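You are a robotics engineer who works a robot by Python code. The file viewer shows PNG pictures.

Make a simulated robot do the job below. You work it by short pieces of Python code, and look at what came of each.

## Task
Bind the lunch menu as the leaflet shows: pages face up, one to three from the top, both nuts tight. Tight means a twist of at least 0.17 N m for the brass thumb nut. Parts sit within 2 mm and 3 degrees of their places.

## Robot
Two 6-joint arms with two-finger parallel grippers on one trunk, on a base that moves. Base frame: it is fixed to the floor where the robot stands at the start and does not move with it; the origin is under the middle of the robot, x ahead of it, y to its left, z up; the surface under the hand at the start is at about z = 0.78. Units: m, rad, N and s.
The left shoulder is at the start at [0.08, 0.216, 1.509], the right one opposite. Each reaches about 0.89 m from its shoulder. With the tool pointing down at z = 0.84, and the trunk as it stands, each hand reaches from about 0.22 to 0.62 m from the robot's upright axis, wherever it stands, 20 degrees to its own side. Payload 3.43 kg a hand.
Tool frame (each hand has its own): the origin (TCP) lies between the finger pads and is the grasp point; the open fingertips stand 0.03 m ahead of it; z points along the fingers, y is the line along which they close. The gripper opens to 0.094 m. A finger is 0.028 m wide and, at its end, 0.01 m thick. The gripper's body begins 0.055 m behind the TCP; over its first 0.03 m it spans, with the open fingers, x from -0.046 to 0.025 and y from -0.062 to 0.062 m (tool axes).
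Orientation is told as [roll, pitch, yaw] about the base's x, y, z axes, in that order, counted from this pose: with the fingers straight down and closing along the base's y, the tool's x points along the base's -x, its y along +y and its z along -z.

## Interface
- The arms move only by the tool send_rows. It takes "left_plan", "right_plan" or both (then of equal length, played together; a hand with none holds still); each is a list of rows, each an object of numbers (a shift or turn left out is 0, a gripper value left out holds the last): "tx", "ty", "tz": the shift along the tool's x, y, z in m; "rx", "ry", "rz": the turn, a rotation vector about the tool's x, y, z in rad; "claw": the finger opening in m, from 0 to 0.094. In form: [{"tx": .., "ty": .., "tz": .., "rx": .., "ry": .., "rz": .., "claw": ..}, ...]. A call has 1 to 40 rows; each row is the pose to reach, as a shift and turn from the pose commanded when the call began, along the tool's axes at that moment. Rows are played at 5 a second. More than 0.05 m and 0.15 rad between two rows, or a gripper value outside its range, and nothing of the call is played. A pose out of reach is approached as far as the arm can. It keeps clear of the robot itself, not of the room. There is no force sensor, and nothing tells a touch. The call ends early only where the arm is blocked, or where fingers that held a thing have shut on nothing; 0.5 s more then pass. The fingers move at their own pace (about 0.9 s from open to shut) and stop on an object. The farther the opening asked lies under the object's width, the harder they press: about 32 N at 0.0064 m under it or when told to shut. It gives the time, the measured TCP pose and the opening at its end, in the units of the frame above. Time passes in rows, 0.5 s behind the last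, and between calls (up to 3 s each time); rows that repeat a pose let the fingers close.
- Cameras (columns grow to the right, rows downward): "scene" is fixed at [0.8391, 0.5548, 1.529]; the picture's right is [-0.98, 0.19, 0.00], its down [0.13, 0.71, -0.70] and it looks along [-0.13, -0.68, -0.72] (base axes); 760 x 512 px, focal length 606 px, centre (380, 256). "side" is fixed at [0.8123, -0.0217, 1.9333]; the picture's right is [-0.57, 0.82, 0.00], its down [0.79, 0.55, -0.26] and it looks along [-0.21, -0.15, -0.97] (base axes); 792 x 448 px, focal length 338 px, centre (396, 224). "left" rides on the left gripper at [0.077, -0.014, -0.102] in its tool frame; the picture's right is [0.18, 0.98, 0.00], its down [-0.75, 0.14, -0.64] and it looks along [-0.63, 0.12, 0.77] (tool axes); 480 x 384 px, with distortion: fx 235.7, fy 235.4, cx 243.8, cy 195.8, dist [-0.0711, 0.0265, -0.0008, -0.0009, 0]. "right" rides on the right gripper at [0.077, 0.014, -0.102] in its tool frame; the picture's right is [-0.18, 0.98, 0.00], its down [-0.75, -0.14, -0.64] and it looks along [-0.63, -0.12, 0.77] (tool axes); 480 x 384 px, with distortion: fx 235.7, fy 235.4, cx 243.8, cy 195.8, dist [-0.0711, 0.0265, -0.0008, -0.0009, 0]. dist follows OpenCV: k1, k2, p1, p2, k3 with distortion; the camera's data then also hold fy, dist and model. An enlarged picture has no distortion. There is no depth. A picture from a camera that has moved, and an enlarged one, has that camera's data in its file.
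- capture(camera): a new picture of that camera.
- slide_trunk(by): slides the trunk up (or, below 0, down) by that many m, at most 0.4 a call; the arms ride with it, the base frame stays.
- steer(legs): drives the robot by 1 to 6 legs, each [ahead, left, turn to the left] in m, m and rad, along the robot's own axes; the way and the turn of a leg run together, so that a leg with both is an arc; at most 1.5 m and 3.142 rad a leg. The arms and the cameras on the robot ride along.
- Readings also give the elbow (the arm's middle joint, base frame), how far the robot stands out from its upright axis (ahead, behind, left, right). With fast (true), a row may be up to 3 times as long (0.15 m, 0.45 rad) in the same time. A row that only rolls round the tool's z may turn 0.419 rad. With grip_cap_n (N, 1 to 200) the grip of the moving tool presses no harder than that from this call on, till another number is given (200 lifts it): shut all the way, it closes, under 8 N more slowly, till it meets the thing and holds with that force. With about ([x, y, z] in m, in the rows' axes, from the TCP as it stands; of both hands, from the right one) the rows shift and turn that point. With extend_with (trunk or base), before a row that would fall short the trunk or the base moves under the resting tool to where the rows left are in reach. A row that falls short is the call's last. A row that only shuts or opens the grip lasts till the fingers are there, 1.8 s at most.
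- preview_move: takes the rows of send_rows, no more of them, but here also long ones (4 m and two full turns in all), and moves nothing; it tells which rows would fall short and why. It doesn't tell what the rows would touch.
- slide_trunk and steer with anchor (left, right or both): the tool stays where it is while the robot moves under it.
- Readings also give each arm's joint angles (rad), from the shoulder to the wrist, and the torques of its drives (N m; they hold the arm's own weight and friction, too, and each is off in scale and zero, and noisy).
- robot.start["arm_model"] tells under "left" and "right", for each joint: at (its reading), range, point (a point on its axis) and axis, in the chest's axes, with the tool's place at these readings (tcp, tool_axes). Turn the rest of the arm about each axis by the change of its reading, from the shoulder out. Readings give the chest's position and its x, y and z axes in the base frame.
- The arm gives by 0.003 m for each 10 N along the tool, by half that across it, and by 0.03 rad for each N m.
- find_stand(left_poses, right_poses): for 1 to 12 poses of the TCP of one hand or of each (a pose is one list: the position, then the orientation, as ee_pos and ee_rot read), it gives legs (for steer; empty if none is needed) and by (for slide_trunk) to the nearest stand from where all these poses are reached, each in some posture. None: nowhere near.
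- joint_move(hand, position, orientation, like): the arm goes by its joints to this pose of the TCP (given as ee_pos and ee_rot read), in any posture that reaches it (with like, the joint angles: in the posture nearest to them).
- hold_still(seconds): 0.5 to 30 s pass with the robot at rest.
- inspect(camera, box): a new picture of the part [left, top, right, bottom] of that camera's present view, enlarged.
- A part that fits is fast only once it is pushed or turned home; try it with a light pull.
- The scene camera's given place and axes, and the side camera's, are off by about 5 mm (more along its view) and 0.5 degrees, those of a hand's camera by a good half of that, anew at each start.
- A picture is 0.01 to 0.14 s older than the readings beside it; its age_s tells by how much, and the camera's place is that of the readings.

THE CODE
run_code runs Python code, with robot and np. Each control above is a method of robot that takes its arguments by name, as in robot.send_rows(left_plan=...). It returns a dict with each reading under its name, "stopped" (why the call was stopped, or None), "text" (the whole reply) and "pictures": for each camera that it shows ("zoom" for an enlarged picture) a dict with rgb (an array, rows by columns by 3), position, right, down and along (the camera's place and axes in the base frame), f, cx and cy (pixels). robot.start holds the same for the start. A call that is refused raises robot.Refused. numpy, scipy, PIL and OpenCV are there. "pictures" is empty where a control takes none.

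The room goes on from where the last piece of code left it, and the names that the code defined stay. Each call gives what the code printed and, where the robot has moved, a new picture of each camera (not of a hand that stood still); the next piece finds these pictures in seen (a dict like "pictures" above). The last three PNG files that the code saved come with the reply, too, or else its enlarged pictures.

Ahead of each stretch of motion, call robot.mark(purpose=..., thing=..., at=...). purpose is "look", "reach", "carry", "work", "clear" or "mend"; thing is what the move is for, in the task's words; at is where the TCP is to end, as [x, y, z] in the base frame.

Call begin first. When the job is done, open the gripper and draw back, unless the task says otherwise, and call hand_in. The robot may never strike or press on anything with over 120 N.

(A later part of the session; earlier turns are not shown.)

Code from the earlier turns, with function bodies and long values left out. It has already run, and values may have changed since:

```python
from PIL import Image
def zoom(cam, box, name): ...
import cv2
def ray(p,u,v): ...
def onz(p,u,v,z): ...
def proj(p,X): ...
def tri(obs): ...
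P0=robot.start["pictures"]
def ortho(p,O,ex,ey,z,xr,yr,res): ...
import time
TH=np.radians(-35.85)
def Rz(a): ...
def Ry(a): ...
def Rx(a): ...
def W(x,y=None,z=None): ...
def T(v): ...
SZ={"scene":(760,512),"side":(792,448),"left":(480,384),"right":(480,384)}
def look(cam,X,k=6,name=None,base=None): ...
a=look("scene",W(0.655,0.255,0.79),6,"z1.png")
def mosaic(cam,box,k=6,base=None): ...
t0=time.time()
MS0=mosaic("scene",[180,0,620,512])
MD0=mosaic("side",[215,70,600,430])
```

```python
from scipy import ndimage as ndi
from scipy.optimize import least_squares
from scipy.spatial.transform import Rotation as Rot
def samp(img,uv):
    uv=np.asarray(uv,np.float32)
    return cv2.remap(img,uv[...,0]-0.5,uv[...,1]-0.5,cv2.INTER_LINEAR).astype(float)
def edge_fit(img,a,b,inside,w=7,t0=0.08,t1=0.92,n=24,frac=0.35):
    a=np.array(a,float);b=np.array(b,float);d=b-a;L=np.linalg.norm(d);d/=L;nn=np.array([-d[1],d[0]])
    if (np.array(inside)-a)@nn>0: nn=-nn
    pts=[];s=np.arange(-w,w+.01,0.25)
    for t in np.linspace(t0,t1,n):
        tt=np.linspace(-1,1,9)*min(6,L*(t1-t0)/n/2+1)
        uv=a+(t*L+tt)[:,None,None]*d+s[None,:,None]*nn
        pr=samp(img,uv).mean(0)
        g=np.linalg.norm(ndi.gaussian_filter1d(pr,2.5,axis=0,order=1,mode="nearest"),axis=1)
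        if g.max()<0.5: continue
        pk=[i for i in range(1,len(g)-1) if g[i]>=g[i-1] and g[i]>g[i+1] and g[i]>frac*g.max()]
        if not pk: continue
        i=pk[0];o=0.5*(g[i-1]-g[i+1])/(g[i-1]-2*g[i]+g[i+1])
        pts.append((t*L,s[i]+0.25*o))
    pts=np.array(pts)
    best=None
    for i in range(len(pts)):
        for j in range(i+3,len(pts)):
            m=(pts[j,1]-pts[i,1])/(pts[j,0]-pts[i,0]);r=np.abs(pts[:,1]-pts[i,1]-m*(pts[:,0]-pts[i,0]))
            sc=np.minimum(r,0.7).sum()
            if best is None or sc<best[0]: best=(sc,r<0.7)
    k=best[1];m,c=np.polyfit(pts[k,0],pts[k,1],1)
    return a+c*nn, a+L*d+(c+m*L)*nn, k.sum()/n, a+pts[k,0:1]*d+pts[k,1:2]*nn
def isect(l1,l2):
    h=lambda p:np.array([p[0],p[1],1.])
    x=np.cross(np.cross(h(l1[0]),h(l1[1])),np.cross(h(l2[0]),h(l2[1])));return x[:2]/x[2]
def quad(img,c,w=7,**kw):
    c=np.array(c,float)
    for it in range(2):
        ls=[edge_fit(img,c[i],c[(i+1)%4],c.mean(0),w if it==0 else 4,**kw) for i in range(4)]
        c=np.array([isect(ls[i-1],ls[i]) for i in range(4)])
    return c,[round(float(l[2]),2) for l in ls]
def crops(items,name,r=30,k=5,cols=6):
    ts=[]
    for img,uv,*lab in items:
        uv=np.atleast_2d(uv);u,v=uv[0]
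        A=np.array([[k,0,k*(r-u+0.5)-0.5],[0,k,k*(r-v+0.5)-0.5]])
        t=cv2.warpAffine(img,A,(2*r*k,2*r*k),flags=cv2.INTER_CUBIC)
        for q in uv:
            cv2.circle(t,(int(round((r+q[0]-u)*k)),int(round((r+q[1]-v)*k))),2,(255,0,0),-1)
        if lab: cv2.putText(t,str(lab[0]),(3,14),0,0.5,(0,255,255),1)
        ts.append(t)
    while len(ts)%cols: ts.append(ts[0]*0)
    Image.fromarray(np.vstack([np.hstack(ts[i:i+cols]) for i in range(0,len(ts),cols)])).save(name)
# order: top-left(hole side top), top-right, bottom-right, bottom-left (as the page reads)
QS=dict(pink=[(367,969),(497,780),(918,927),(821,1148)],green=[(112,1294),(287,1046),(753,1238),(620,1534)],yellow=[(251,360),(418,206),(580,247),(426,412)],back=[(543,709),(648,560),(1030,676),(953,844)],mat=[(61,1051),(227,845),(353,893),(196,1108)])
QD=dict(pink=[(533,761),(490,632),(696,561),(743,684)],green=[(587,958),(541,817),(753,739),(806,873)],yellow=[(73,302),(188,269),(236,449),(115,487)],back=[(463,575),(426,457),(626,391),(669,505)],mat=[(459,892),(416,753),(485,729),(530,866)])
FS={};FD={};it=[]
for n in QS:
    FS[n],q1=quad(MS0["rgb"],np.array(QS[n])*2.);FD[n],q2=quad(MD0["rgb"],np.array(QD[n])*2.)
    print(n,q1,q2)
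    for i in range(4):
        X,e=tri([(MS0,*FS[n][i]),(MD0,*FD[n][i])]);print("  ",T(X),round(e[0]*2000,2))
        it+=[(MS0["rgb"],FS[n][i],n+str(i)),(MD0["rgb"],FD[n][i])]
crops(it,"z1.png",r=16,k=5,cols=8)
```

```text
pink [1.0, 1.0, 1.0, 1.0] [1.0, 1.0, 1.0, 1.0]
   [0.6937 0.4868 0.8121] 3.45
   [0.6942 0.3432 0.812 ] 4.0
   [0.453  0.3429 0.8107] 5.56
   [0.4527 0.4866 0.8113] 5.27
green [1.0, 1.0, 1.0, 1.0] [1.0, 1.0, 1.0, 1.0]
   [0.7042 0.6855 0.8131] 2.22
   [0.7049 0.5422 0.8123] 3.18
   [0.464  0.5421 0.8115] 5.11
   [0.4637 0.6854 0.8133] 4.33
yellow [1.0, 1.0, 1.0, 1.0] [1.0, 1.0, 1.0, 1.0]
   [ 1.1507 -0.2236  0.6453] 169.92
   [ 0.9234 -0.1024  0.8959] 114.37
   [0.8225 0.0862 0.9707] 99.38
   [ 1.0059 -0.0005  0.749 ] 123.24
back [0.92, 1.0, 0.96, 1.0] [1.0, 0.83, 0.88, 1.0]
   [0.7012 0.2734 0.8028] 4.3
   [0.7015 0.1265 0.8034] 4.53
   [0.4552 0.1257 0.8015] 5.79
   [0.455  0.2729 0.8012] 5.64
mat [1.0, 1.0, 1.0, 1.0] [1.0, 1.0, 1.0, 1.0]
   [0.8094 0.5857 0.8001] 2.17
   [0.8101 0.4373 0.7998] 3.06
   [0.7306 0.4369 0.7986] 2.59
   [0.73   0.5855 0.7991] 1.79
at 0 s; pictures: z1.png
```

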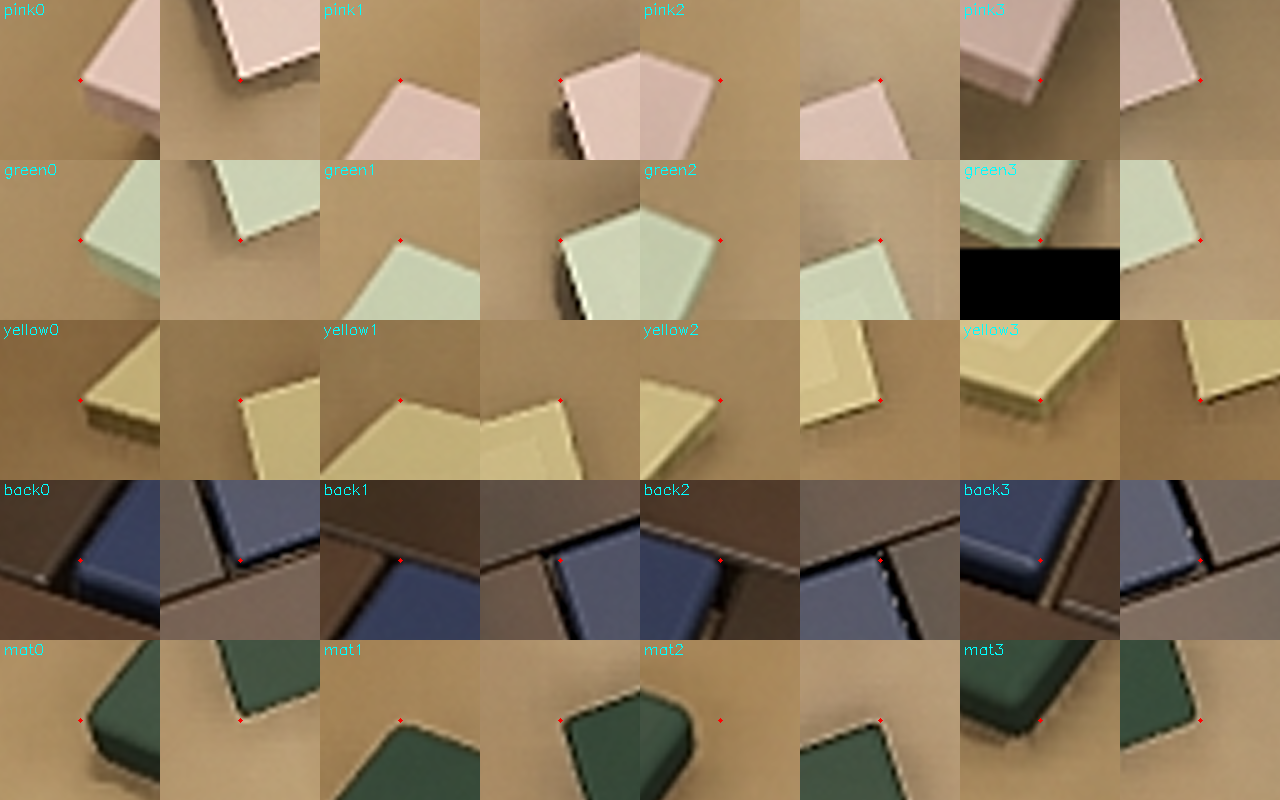

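```python
FS["yellow"]=np.roll(FS["yellow"],-1,0)
for i in range(4):
    X,e=tri([(MS0,*FS["yellow"][i]),(MD0,*FD["yellow"][i])]);print("  ",T(X),round(e[0]*2000,2))
a=zoom("left",[0,0,200,160],"z1.png");print({k:v for k,v in a.items() if k!="rgb"})
b=zoom("left",[140,50,340,230],"z2.png");print({k:v for k,v in b.items() if k!="rgb"})
c=zoom("right",[240,0,480,200],"z3.png");print({k:v for k,v in c.items() if k!="rgb"})
```

```text
[ 1.0438 -0.1962  0.8044] 3.39
   [ 0.9011 -0.1953  0.803 ] 3.58
   [0.9042 0.0452 0.8008] 3.66
   [1.0471 0.0439 0.8021] 3.32
{'position': array([0.4814, 0.0564, 1.1969]), 'right': array([-0.1833,  0.9831,  0.0015]), 'down': array([0.7547, 0.1397, 0.641 ]), 'along': array([ 0.6299,  0.1186, -0.7675]), 'f': 535.8, 'cx': 579.7, 'cy': 465.7, 'age_s': 0.095}
{'position': array([0.4814, 0.0564, 1.1969]), 'right': array([-0.1833,  0.9831,  0.0015]), 'down': array([0.7547, 0.1397, 0.641 ]), 'along': array([ 0.6299,  0.1186, -0.7675]), 'f': 487.8, 'cx': 247.7, 'cy': 311.9, 'age_s': 0.095}
{'position': array([ 0.4195, -0.3033,  1.1285]), 'right': array([0.184 , 0.9829, 0.0004]), 'down': array([ 0.7541, -0.1415,  0.6413]), 'along': array([ 0.6304, -0.1177, -0.7673]), 'f': 431.8, 'cx': 15.7, 'cy': 375.4, 'age_s': 0.068}
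at 0 s; pictures: z1.png, z2.png, z3.png
```

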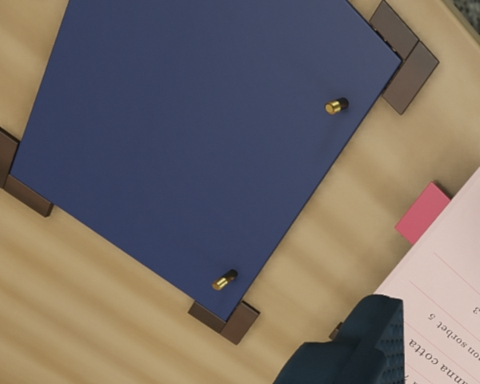

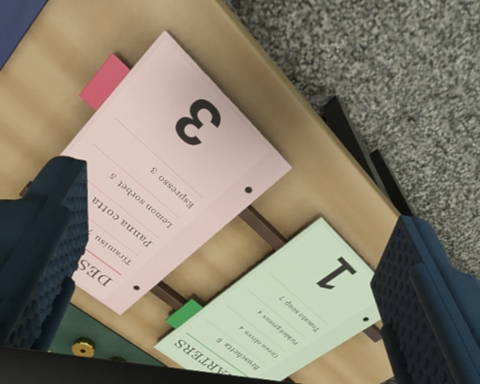

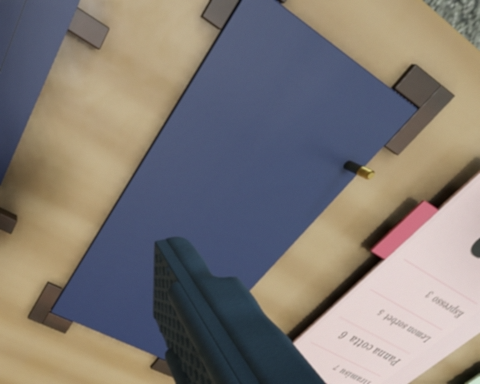

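```python
def hmosaic(cam,box=(0,0,480,270),k=4):
    base=robot.capture(camera=cam)["pictures"][cam]
    w,h=SZ[cam];bw,bh=w/k,h/k
    l,t,r,b=box
    nx=max(1,int(np.ceil((r-l-4)/(bw-4))));ny=max(1,int(np.ceil((b-t-4)/(bh-4))))
    mg=14
    out=np.zeros((int((b-t+2*mg)*k),int((r-l+2*mg)*k),3),np.uint8)
    M=dict(position=base["position"],right=base["right"],down=base["down"],along=base["along"],f=base["f"]*k,cx=(base["cx"]-l+mg)*k,cy=(base["cy"]-t+mg)*k,cam=cam)
    for x in np.linspace(l,r-bw,nx):
        for y in np.linspace(t,b-bh,ny):
            p=robot.inspect(camera=cam,box=[float(x),float(y),float(x+bw),float(y+bh)])["pictures"]["zoom"]
            s=M["f"]/p["f"]
            A=np.array([[s,0,M["cx"]-s*p["cx"]+0.5*s-0.5],[0,s,M["cy"]-s*p["cy"]+0.5*s-0.5]])
            im=cv2.warpAffine(p["rgb"],A,(out.shape[1],out.shape[0]),flags=cv2.INTER_CUBIC,borderMode=cv2.BORDER_REPLICATE)
            mk=cv2.warpAffine(np.ones(p["rgb"].shape[:2],np.uint8),A,(out.shape[1],out.shape[0]),flags=cv2.INTER_NEAREST)
            out[mk>0]=im[mk>0]
    M["rgb"]=out
    return M
def show(M,name,s=0.5):
    Image.fromarray(cv2.resize(M["rgb"],None,fx=s,fy=s,interpolation=cv2.INTER_AREA if s<1 else cv2.INTER_CUBIC)).save(name)
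ML0=hmosaic("left");MR0=hmosaic("right")
show(ML0,"z1.png",1);show(MR0,"z2.png",1)
r=robot.capture(camera="left");print(r["text"])
```

```text
taken
at 0 s; pictures: none, as the robot has not moved
```

View /workdir/runs/start0/z1.png

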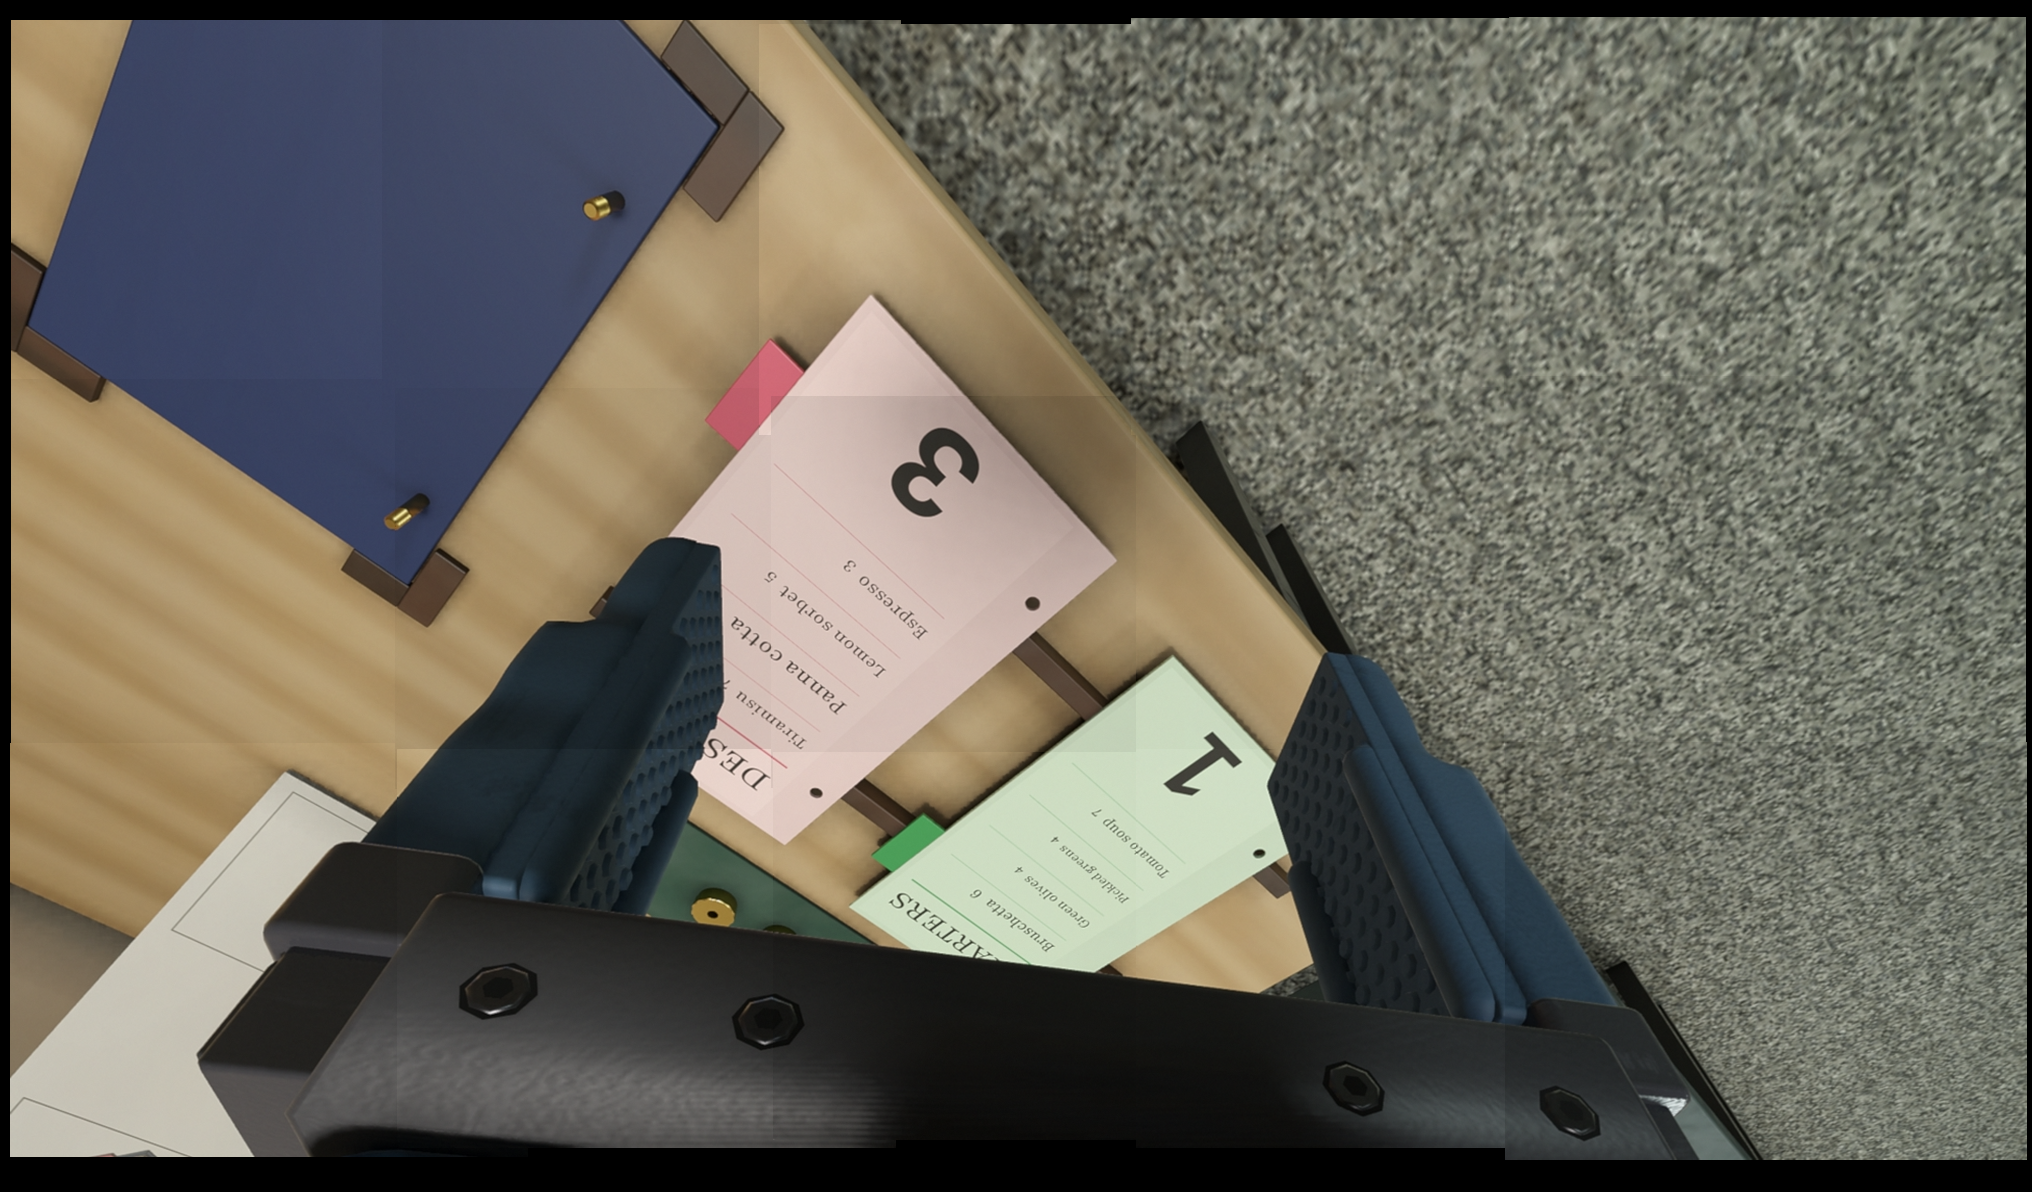

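View /workdir/runs/start0/z2.png

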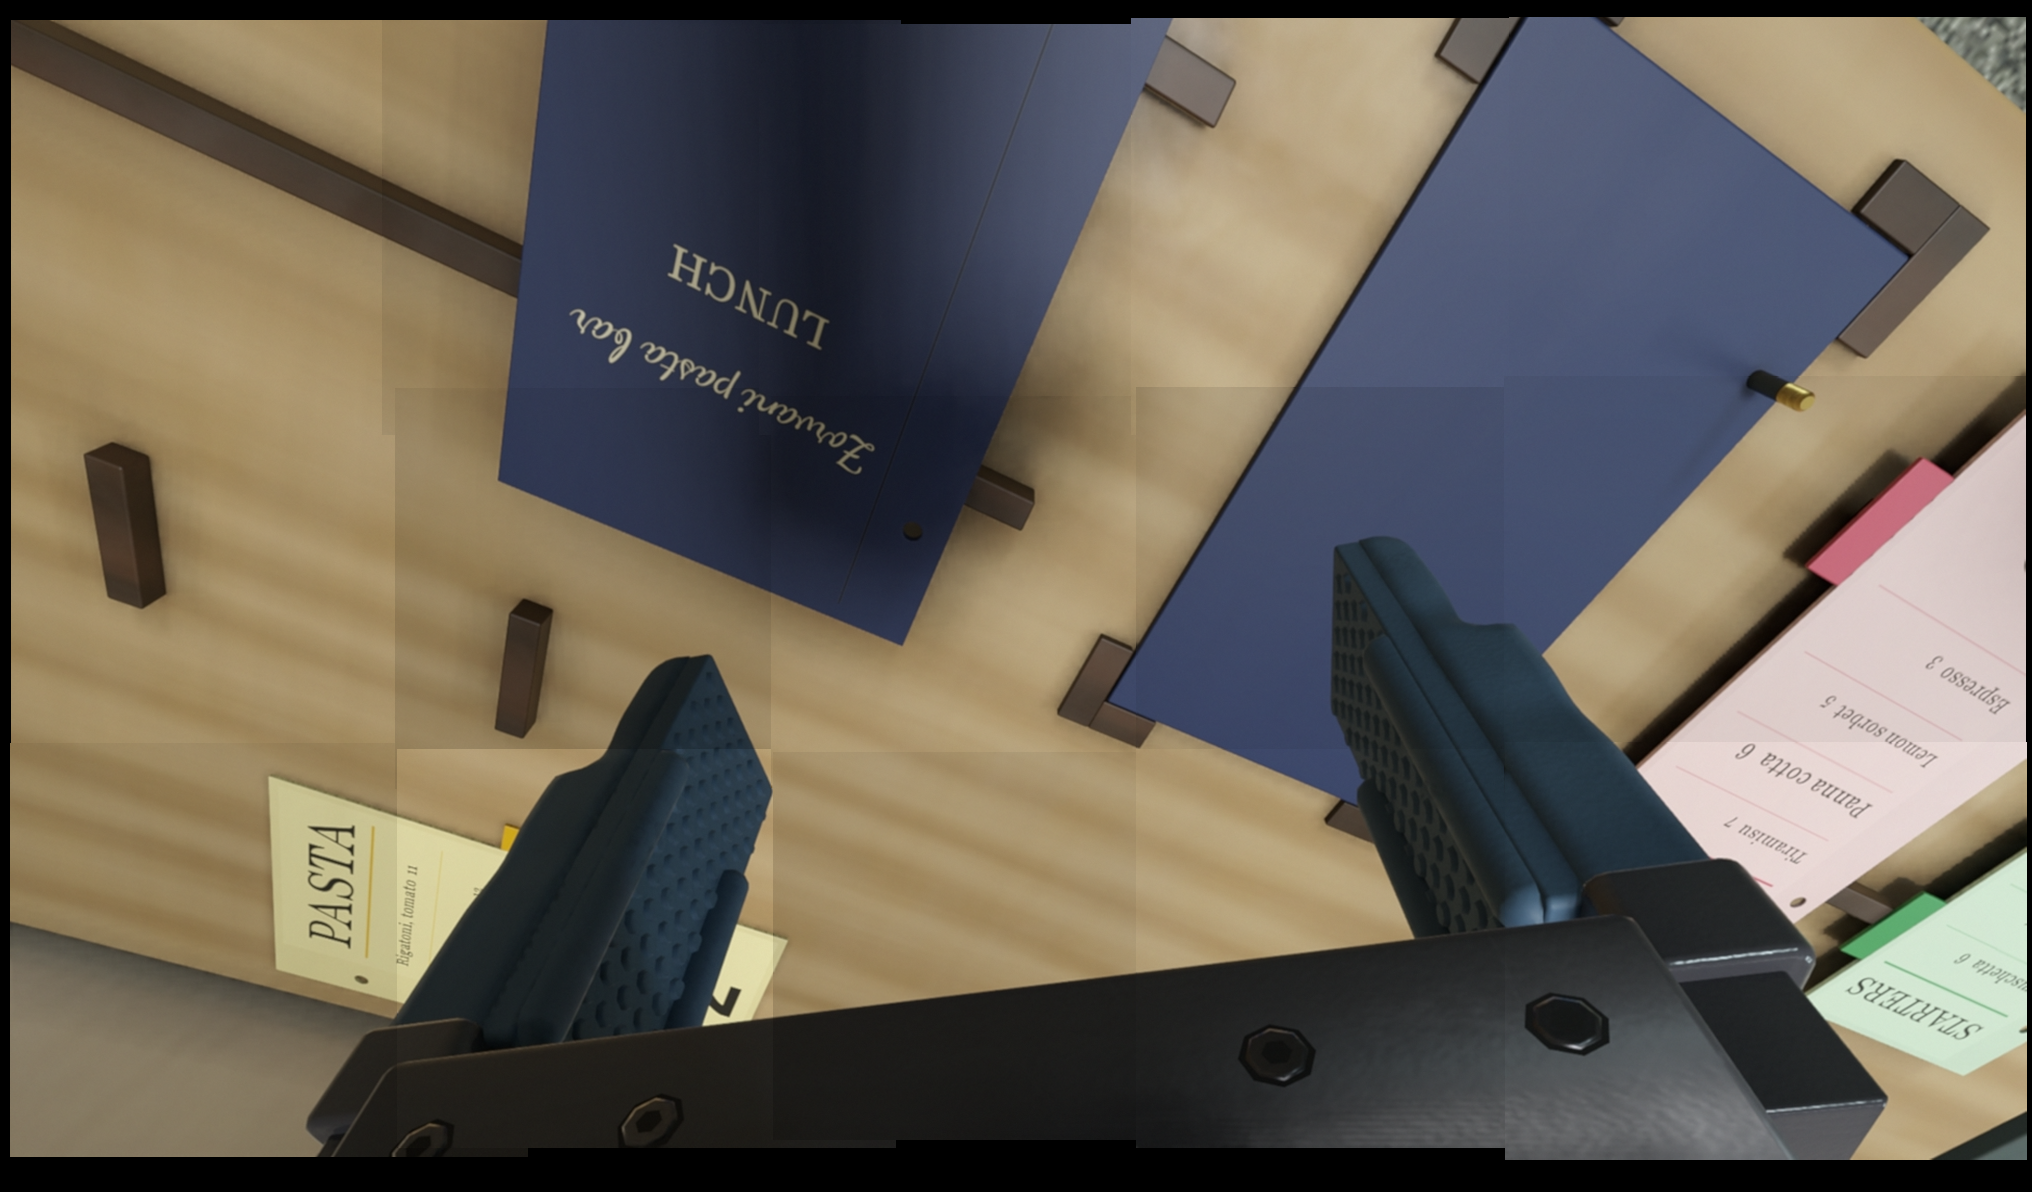

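```python
def corner(img,c,a,b,w=6):
    c=np.array(c,float);a=np.array(a,float);b=np.array(b,float);ins=(a+b+c)/3
    l1=edge_fit(img,c,a,ins,w);l2=edge_fit(img,c,b,ins,w)
    return isect(l1,l2)
def pose_of(r,h):
    ro,pi_,ya=r[h+"_ee_rot"]
    return np.array(r[h+"_ee_pos"],float), Rz(ya)@Ry(pi_)@Rx(ro)@np.diag([-1.,1,-1])
def camR(p): 
    R=np.stack([p["right"],p["down"],p["along"]],1);u,s,vt=np.linalg.svd(R);return u@vt
S0=robot.start
for h,M in(("left",ML0),("right",MR0)):
    t,R=pose_of(S0,h);print(h,R.T@(M["position"]-t),(R.T@camR(M)).T)
OL={"pink2":corner(ML0["rgb"],(871,295),(680,520),(1116,560)),"pink3":corner(ML0["rgb"],(1116,560),(871,295),(785,845)),"pink0":corner(ML0["rgb"],(785,845),(1116,560),(700,790)),
"green2":corner(ML0["rgb"],(1173,656),(850,907),(1272,755)),"green1":corner(ML0["rgb"],(850,907),(1173,656),(908,946)),
"back3":corner(ML0["rgb"],(716,126),(622,22),(411,584)),"back0":corner(ML0["rgb"],(411,584),(716,126),(28,324)),"back1":corner(ML0["rgb"],(28,324),(411,584),(132,22))}
OR={"back3":corner(MR0["rgb"],(1909,258),(1595,18),(1545,652)),"back1":corner(MR0["rgb"],(1112,701),(1527,18),(1355,803)),
"yellow1":corner(MR0["rgb"],(269,776),(276,969),(503,850)),"yellow0":corner(MR0["rgb"],(276,969),(269,776),(402,1002)),"yellow2":corner(MR0["rgb"],(787,940),(739,925),(754,1015)),
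"green1":None,"cover1":corner(MR0["rgb"],(498,480),(547,22),(902,645)),"cover0":corner(MR0["rgb"],(902,645),(498,480),(1171,20))}
del OR["green1"]
OR["green0"]=corner(MR0["rgb"],(1964,1075),(1820,1018),(2022,1040))
OS={f"{n}{i}":FS[n][i] for n in FS for i in range(4)};OD={f"{n}{i}":FD[n][i] for n in FD for i in range(4)}
h2=lambda *a:[np.array(x)*2. for x in a]
OS["cover0"]=corner(MS0["rgb"],*h2((692,464),(774,349),(1061,568)));OS["cover1"]=corner(MS0["rgb"],*h2((774,349),(692,464),(970,399)));OS["cover3"]=corner(MS0["rgb"],*h2((1061,568),(692,464),(1084,518)))
OD["cover0"]=corner(MD0["rgb"],*h2((394,386),(360,276),(593,321)));OD["cover1"]=corner(MD0["rgb"],*h2((360,276),(394,386),(415,258)));OD["cover3"]=corner(MD0["rgb"],*h2((593,321),(394,386),(553,215)))
crops([(ML0["rgb"],v,k) for k,v in OL.items()]+[(MR0["rgb"],v,k) for k,v in OR.items()]+[(MS0["rgb"],OS[k],k) for k in("cover0","cover1","cover3")]+[(MD0["rgb"],OD[k],k) for k in("cover0","cover1","cover3")],"z1.png",r=16,k=5,cols=8)
crops([(ML0["rgb"],v) for v in[(498,990),(768,1021),(1354,1088),(1570,1113)]]+[(MR0["rgb"],v) for v in[(422,1146),(651,1122),(1277,1055),(1567,1023)]],"z2.png",r=50,k=3,cols=4)
crops([(MS0["rgb"],np.array(v)*2) for v in[(1157,554),(1199,550),(933,156),(961,154),(1070,449),(1089,477),(880,93),(891,108)]],"z3.png",r=25,k=6,cols=4)
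```

```text
left [ 0.0772 -0.0153 -0.1007] [[ 0.1823  0.9832 -0.0011]
 [-0.7536  0.139  -0.6425]
 [-0.6316  0.118   0.7663]]
right [ 0.0773  0.0152 -0.1014] [[-0.183   0.9831 -0.0016]
 [-0.7536 -0.1414 -0.6419]
 [-0.6313 -0.1163  0.7668]]
at 0 s; pictures: z1.png, z2.png, z3.png
```

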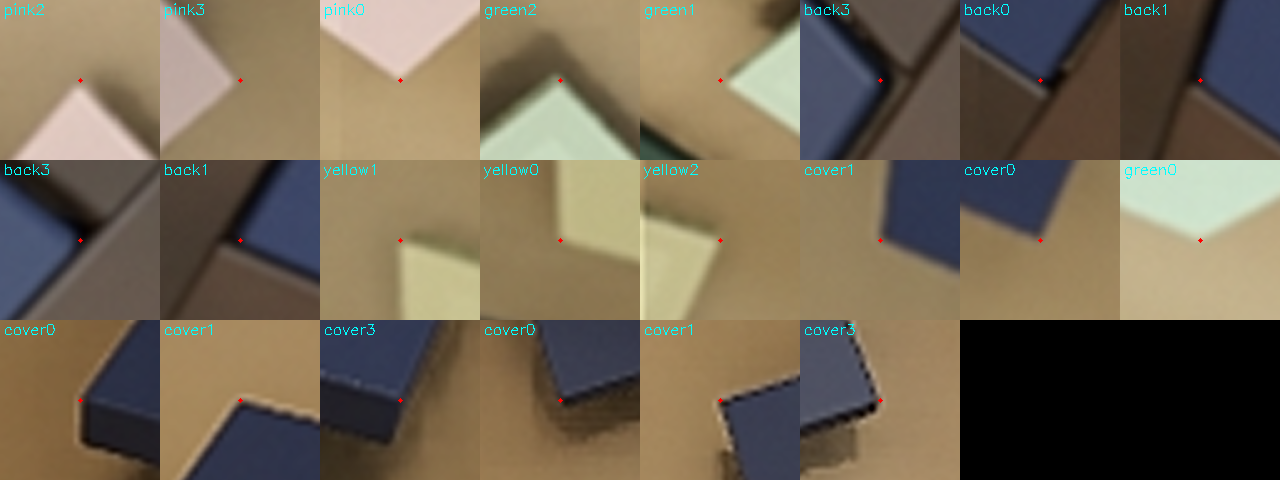

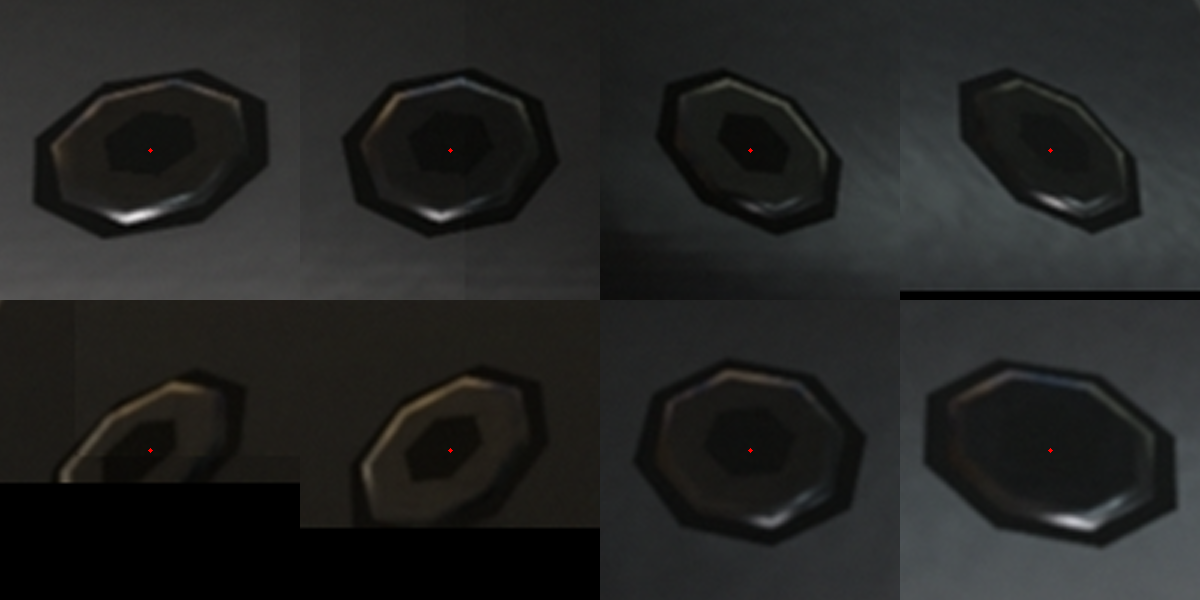

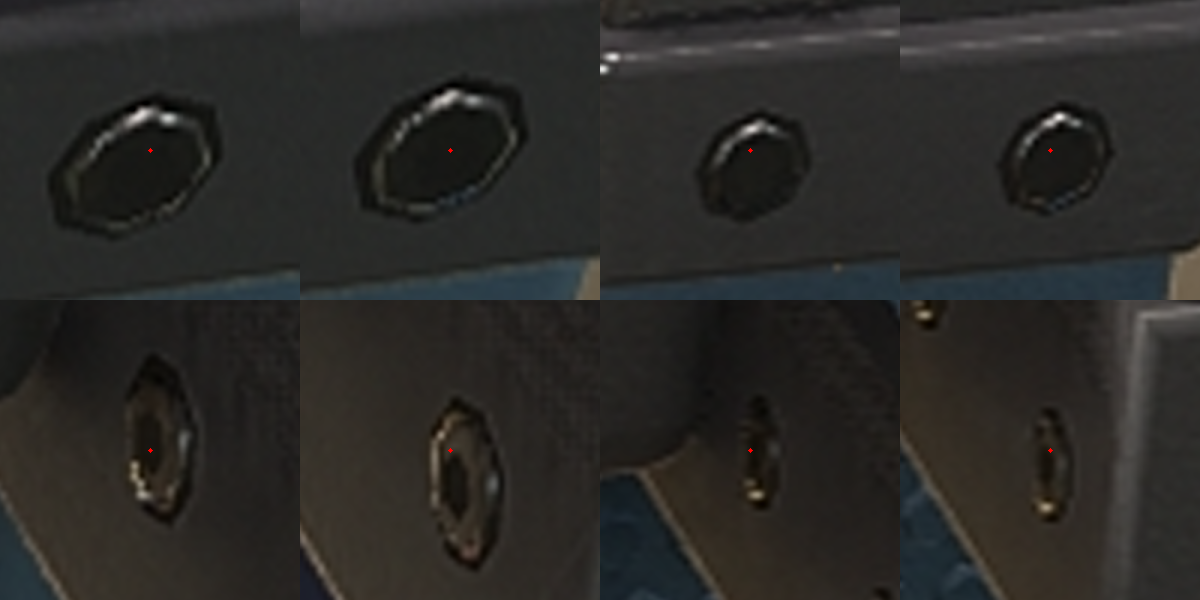

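```python
def rv(v): return Rot.from_rotvec(v).as_matrix()
def orth(R): u,s,vt=np.linalg.svd(R);return u@vt
MOUNT={"left":(np.array([0.077,-0.0144,-0.1018]),orth(np.array([[0.1838,0.9830,0],[-0.7543,0.1411,-0.6412],[-0.6303,0.1179,0.7674]]).T)),
       "right":(np.array([0.077,0.0144,-0.1018]),orth(np.array([[-0.1838,0.9830,0],[-0.7543,-0.1411,-0.6412],[-0.6303,-0.1179,0.7674]]).T))}
PAR={};PRI={};OBS=[];SHOT={}
def addpar(n,v,s=None):
    PAR[n]=np.array(v,float)
    if s is not None: PRI[n]=(np.array(v,float),np.ones(len(v))*np.array(s,float))
for c in("scene","side"): addpar(c,np.zeros(6),[.004,.004,.008,.007,.007,.007])
for c in("left","right"): addpar(c,np.zeros(6),[.002,.002,.004,.004,.004,.004])
def addshot(name,r,h,pic=None):
    t,R=pose_of(r,h)
    if pic is not None:
        R2=camR(pic)@MOUNT[h][1].T;t2=pic["position"]-R2@MOUNT[h][0]
        t=(t+t2)/2;R=orth(R+R2)
    SHOT[name]=(h,t,R,r[h+"_gripper_width"]);addpar(name,np.zeros(6),[.0007]*3+[.0012]*3)
def hand(P,s):
    h,t,R,w=SHOT[s];return t+P[s][:3],rv(P[s][3:])@R
def campose(P,cam,shot=None):
    if cam in("scene","side"): t,R=P0[cam]["position"],CR0[cam]
    else:
        th,Rh=hand(P,shot);t=th+Rh@MOUNT[cam][0];R=Rh@MOUNT[cam][1]
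    return t+R@P[cam][:3],R@rv(P[cam][3:])
CR0={c:camR(P0[c]) for c in("scene","side")}
def cal(M,shot=None,P=None):
    t,R=campose(P or PAR,M["cam"],shot or M.get("shot"));q=dict(M);q.update(position=t,right=R[:,0],down=R[:,1],along=R[:,2]);return q
for c in("scene","side"): P0[c]["cam"]=c
def addobs(M,uv,fn,sig,lab): OBS.append((M["cam"],M.get("shot"),(np.array(uv,float)-[M["cx"],M["cy"]])/M["f"],fn,sig/M["f"],lab,M["f"]))
CS=np.array([[1,1],[1,-1],[-1,-1],[-1,1]])*.5
def platept(name,dim,i):
    def fn(P):
        x,y,z,a=P[name];return RT@(np.array([x,y,z])+Rz(a)@np.array([*(CS[i]*P[dim]),0]))
    return fn
RT=Rz(TH)
def toolpt(shot,f):
    def fn(P):
        t,R=hand(P,shot);return t+R@f(P,SHOT[shot][3])
    return fn
rail=lambda sx,j:(lambda P,w:np.array([sx*P["rail"][0],[-P["rail"][2],-P["rail"][1],P["rail"][1],P["rail"][2]][j],P["rail"][3]]))
fscr=lambda sx,sy:(lambda P,w:np.array([sx*P["fscr"][0],sy*(w/2+P["fscr"][1]),P["fscr"][2]]))
tipc=lambda sx,sy:(lambda P,w:np.array([sx*P["tip"][0],sy*(w/2+P["tip"][1]),P["tip"][2]]))
EXTRA=[]
def solve(verbose=True):
    names=list(PAR);idx=np.cumsum([0]+[len(PAR[n]) for n in names])
    un=lambda x:{n:x[idx[i]:idx[i+1]] for i,n in enumerate(names)}
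    def res(x):
        P=un(x);out=[];cc={}
        for cam,shot,xy,fn,sig,lab,f in OBS:
            if (cam,shot) not in cc: cc[cam,shot]=campose(P,cam,shot)
            t,R=cc[cam,shot];q=(fn(P)-t)@R;out.append((q[:2]/q[2]-xy)/sig)
        for n,(m,s) in PRI.items(): out.append((P[n]-m)/s)
        for e in EXTRA: out.append(np.atleast_1d(e(P)))
        return np.concatenate(out)
    s=least_squares(res,np.concatenate([PAR[n] for n in names]),x_scale=1e-3,loss="soft_l1",f_scale=2.5,max_nfev=40)
    PAR.update({k:v.copy() for k,v in un(s.x).items()})
    global SD
    SD=un(np.sqrt(np.diag(np.linalg.pinv(s.jac.T@s.jac))))
    r=s.fun[:2*len(OBS)].reshape(-1,2)
    if verbose:
        print("cost",s.cost,"n",len(OBS))
        for o,e in zip(OBS,r):
            if np.linalg.norm(e)>2.5: print("  big",o[0],o[1],o[5],(e*o[4]*o[6]).round(1))
def rep(*ns):
    for n in ns: print(n,PAR[n],"+-",SD[n])
addshot("L0",S0,"left",ML0);addshot("R0",S0,"right",MR0);ML0["shot"]="L0";MR0["shot"]="R0"
addpar("pdim",[.244,.146]);addpar("bdim",[.25,.15]);addpar("cdim",[.25,.15]);addpar("mdim",[.08,.15])
addpar("pink",[.573,.415,.8,0]);addpar("green",[.584,.614,.8,0]);addpar("yellow",[.974,-.076,.79,-np.pi/2]);addpar("back",[.578,.2,.79,0]);addpar("mat",[.77,.51,.785,0]);addpar("cover",[.58,-.04,.8,0])
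DIM=dict(pink="pdim",green="pdim",yellow="pdim",back="bdim",cover="cdim",mat="mdim")
for M,O in((MS0,OS),(MD0,OD),(ML0,OL),(MR0,OR)):
    for k,uv in O.items():
        n=k[:-1];addobs(M,uv,platept(n,DIM[n],int(k[-1])),{"back":1.,"mat":1.5,"cover":.7}.get(n,.45),k)
addpar("rail",[.015,.02,.04,-.06],.02);addpar("fscr",[.008,.018,-.048],.02);addpar("tip",[.012,0,.03],[.002,.0005,.0005])
for j,uv in enumerate([(498.5,991),(768,1021.5),(1353.5,1088.3),(1569.8,1113.3)]): addobs(ML0,uv,toolpt("L0",rail(1,j)),1,"rail")
for j,uv in enumerate([None,(650.7,1122.5),(1276.8,1055.7),(1566.8,1024)]):
    if uv: addobs(MR0,uv,toolpt("R0",rail(1,j)),1,"rail")
for M,s,pts in((ML0,"L0",[(721,545),(723,712),(1326,652),(1267,786)]),(MR0,"R0",[(710,654),(772,790),(1334,544),(1332,712)])):
    for (sx,sy),uv in zip([(1,-1),(-1,-1),(1,1),(-1,1)],pts): addobs(M,uv,toolpt(s,tipc(sx,sy)),3,"tip")
cp=lambda c,x,y:np.array(c)*2+(np.array([x%300,y%300])-150)/6
addobs(MS0,cp((1157,554),135,166),toolpt("L0",fscr(-1,1)),.7,"fs");addobs(MS0,cp((1199,550),441,149),toolpt("L0",fscr(1,1)),.7,"fs")
addobs(MS0,cp((933,156),753,166),toolpt("R0",fscr(-1,1)),.7,"fs");addobs(MS0,cp((961,154),1055,158),toolpt("R0",fscr(1,1)),.7,"fs")
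addobs(MS0,cp((1070,449),162,440),toolpt("L0",rail(-1,2)),1,"r");addobs(MS0,cp((1089,477),467,484),toolpt("L0",rail(-1,3)),1,"r")
addobs(MS0,cp((880,93),762,453),toolpt("R0",rail(-1,2)),1,"r");addobs(MS0,cp((891,108),1054,464),toolpt("R0",rail(-1,3)),1,"r")
EXTRA.append(lambda P:(P["pink"][2]-P["green"][2])/.0001)
solve();rep(*PAR)
```

```text
cost 24.53209213758454 n 85
  big left L0 green1 [0.9 0.6]
scene [ 0.0032 -0.0003 -0.0007 -0.0101  0.0051 -0.0004] +- [0.0012 0.0009 0.0023 0.0005 0.001  0.001 ]
side [-0.0015 -0.0011  0.009  -0.0005  0.0034  0.0029] +- [0.0016 0.0017 0.0024 0.0014 0.0012 0.0013]
left [ 0.0011  0.0013 -0.0032 -0.003   0.005   0.0009] +- [0.0002 0.0004 0.0007 0.0014 0.0014 0.001 ]
right [ 0.0011  0.0001  0.0015 -0.0026 -0.0024 -0.0026] +- [0.0001 0.0004 0.0007 0.0013 0.0014 0.0012]
L0 [-0.0003  0.0002 -0.0004  0.0001 -0.0003  0.0004] +- [0.0006 0.0007 0.0005 0.001  0.0011 0.0011]
R0 [ 0.0004 -0.0001  0.0004  0.0007  0.0003 -0.0007] +- [0.0006 0.0007 0.0005 0.001  0.0011 0.0011]
pdim [0.2439 0.1448] +- [0.0006 0.0004]
bdim [0.2489 0.1486] +- [0.0007 0.0004]
cdim [0.2495 0.1497] +- [0.0007 0.0005]
mdim [0.0809 0.1498] +- [0.0004 0.0005]
pink [ 0.5683  0.4117  0.7953 -0.002 ] +- [0.0007 0.0008 0.0011 0.0014]
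green [ 0.5803  0.6123  0.7953 -0.0021] +- [0.0008 0.0012 0.0011 0.0014]
yellow [ 0.9714 -0.0853  0.7814 -1.5857] +- [0.0014 0.0011 0.0011 0.0014]
back [ 0.5723  0.1946  0.7854 -0.0024] +- [0.0006 0.0006 0.0011 0.0016]
mat [ 0.7676  0.5084  0.782  -0.002 ] +- [0.001  0.0011 0.0012 0.0026]
cover [ 0.5781 -0.0437  0.797  -0.0017] +- [0.0007 0.0009 0.0011 0.0018]
rail [ 0.024   0.0216  0.0394 -0.0631] +- [0.0003 0.0001 0.0003 0.0007]
fscr [ 0.0075  0.0166 -0.0478] +- [0.0001 0.0006 0.0007]
tip [0.0141 0.0006 0.0301] +- [0.0002 0.0002 0.0005]
at 0 s; pictures: none, as the robot has not moved
```

```python
dth=-0.002
for n in DIM:
    p=PAR[n];p[:3]=Rz(-dth)@p[:3];p[3]-=dth
TH+=dth;RT=Rz(TH)
solve();rep(*DIM)
def grid(items,name,r=40,k=5,cols=3,step=10):
    ts=[]
    for img,uv,*rest in items:
        u,v=int(round(uv[0])),int(round(uv[1]))
        A=np.array([[k,0,k*(r-u+0.5)-0.5],[0,k,k*(r-v+0.5)-0.5]],float)
        t=cv2.warpAffine(img,A,(int(2*r*k),int(2*r*k)),flags=cv2.INTER_CUBIC)
        for x in range((u-r)//step*step+step,u+r,step):
            X=int((x-u+r)*k);cv2.line(t,(X,0),(X,6),(0,255,255),1)
            if x%(2*step)==0: cv2.putText(t,str(x),(X-14,17),0,0.36,(0,255,255),1)
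        for y in range((v-r)//step*step+step,v+r,step):
            Y=int((y-v+r)*k);cv2.line(t,(0,Y),(6,Y),(0,255,255),1)
            if y%(2*step)==0: cv2.putText(t,str(y),(8,Y+4),0,0.36,(0,255,255),1)
        for pl in (rest[0] if rest else []):
            q=(((np.atleast_2d(pl)-[u-r,v-r])*k-0.5)*16).round().astype(np.int32)
            if len(q)==1: cv2.circle(t,tuple(int(x) for x in q[0]),32,(255,0,0),-1,cv2.LINE_AA,4)
            else: cv2.polylines(t,[q],False,(255,0,0),1,cv2.LINE_AA,4)
        ts.append(t)
    while len(ts)%cols: ts.append(ts[0]*0)
    Image.fromarray(np.vstack([np.hstack(ts[i:i+cols]) for i in range(0,len(ts),cols)])).save(name)
def circ(c,r,n=40):
    a=np.linspace(0,2*np.pi,n+1);return np.array(c)+r*np.stack([np.cos(a),np.sin(a),0*a],1)
def at(M,XT,*lines):
    C=cal(M);return (M["rgb"],proj(C,W(XT))[0],[proj(C,W(np.atleast_2d(l))) for l in lines])
def tri2(a,b,A=None,B=None):
    X,e=tri([(cal(A or MS0),*a),(cal(B or MD0),*b)]);return T(X),round(2000*e[0],2)
for n,a,b in[("postF",(621,685),(496.5,549.5)),("postN",(888,772),(631,504)),("nut1",(231.5,927),(465.5,790.5)),("nut2",(184.5,992.5),(481,833)),
 ("pinkH0",(449.5,982.5),(566.5,738.5)),("pinkH1",(746,1098),(704.5,688)),("tab a",(541,314),(222,338)),("tab b",(515,347),(230,370))]:
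    print(n,tri2(np.array(a)*2,np.array(b)*2))
grid([(MS0["rgb"],(1242,1402)),(MS0["rgb"],(1772,1575)),(MS0["rgb"],(463,1865)),(MD0["rgb"],(993,1101)),(MD0["rgb"],(1262,1010)),(MD0["rgb"],(931,1582))],"z1.png",r=55,k=4)
grid([(MS0["rgb"],(1035,660)),(MD0["rgb"],(438,710)),(MS0["rgb"],(852,824)),(MS0["rgb"],(1492,2196))],"z2.png",r=55,k=5,cols=2)
```

```text
cost 24.53209213758531 n 85
  big left L0 green1 [0.9 0.6]
pink [0.5675 0.4129 0.7953 0.    ] +- [0.0007 0.0008 0.0011 0.0014]
green [ 0.5791  0.6135  0.7953 -0.0001] +- [0.0008 0.0012 0.0011 0.0014]
yellow [ 0.9716 -0.0833  0.7814 -1.5837] +- [0.0014 0.0011 0.0011 0.0014]
back [ 0.5719  0.1957  0.7854 -0.0004] +- [0.0006 0.0006 0.0011 0.0016]
cover [ 0.5782 -0.0425  0.797   0.0003] +- [0.0007 0.0009 0.0011 0.0018]
mat [ 0.7666  0.51    0.782  -0.    ] +- [0.001  0.0011 0.0012 0.0026]
postF (array([0.6524, 0.2572, 0.811 ]), 0.16)
postN (array([0.4927, 0.2582, 0.8115]), 0.99)
nut1 (array([0.7667, 0.489 , 0.7931]), 0.66)
nut2 (array([0.7645, 0.5348, 0.7941]), 0.59)
pinkH0 (array([0.6472, 0.4742, 0.7956]), 0.44)
pinkH1 (array([0.4875, 0.4741, 0.7952]), 0.55)
tab a (array([ 0.88  , -0.0993,  0.787 ]), 1.06)
tab b (array([ 0.882 , -0.0593,  0.7818]), 2.01)
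at 0 s; pictures: z1.png, z2.png
```

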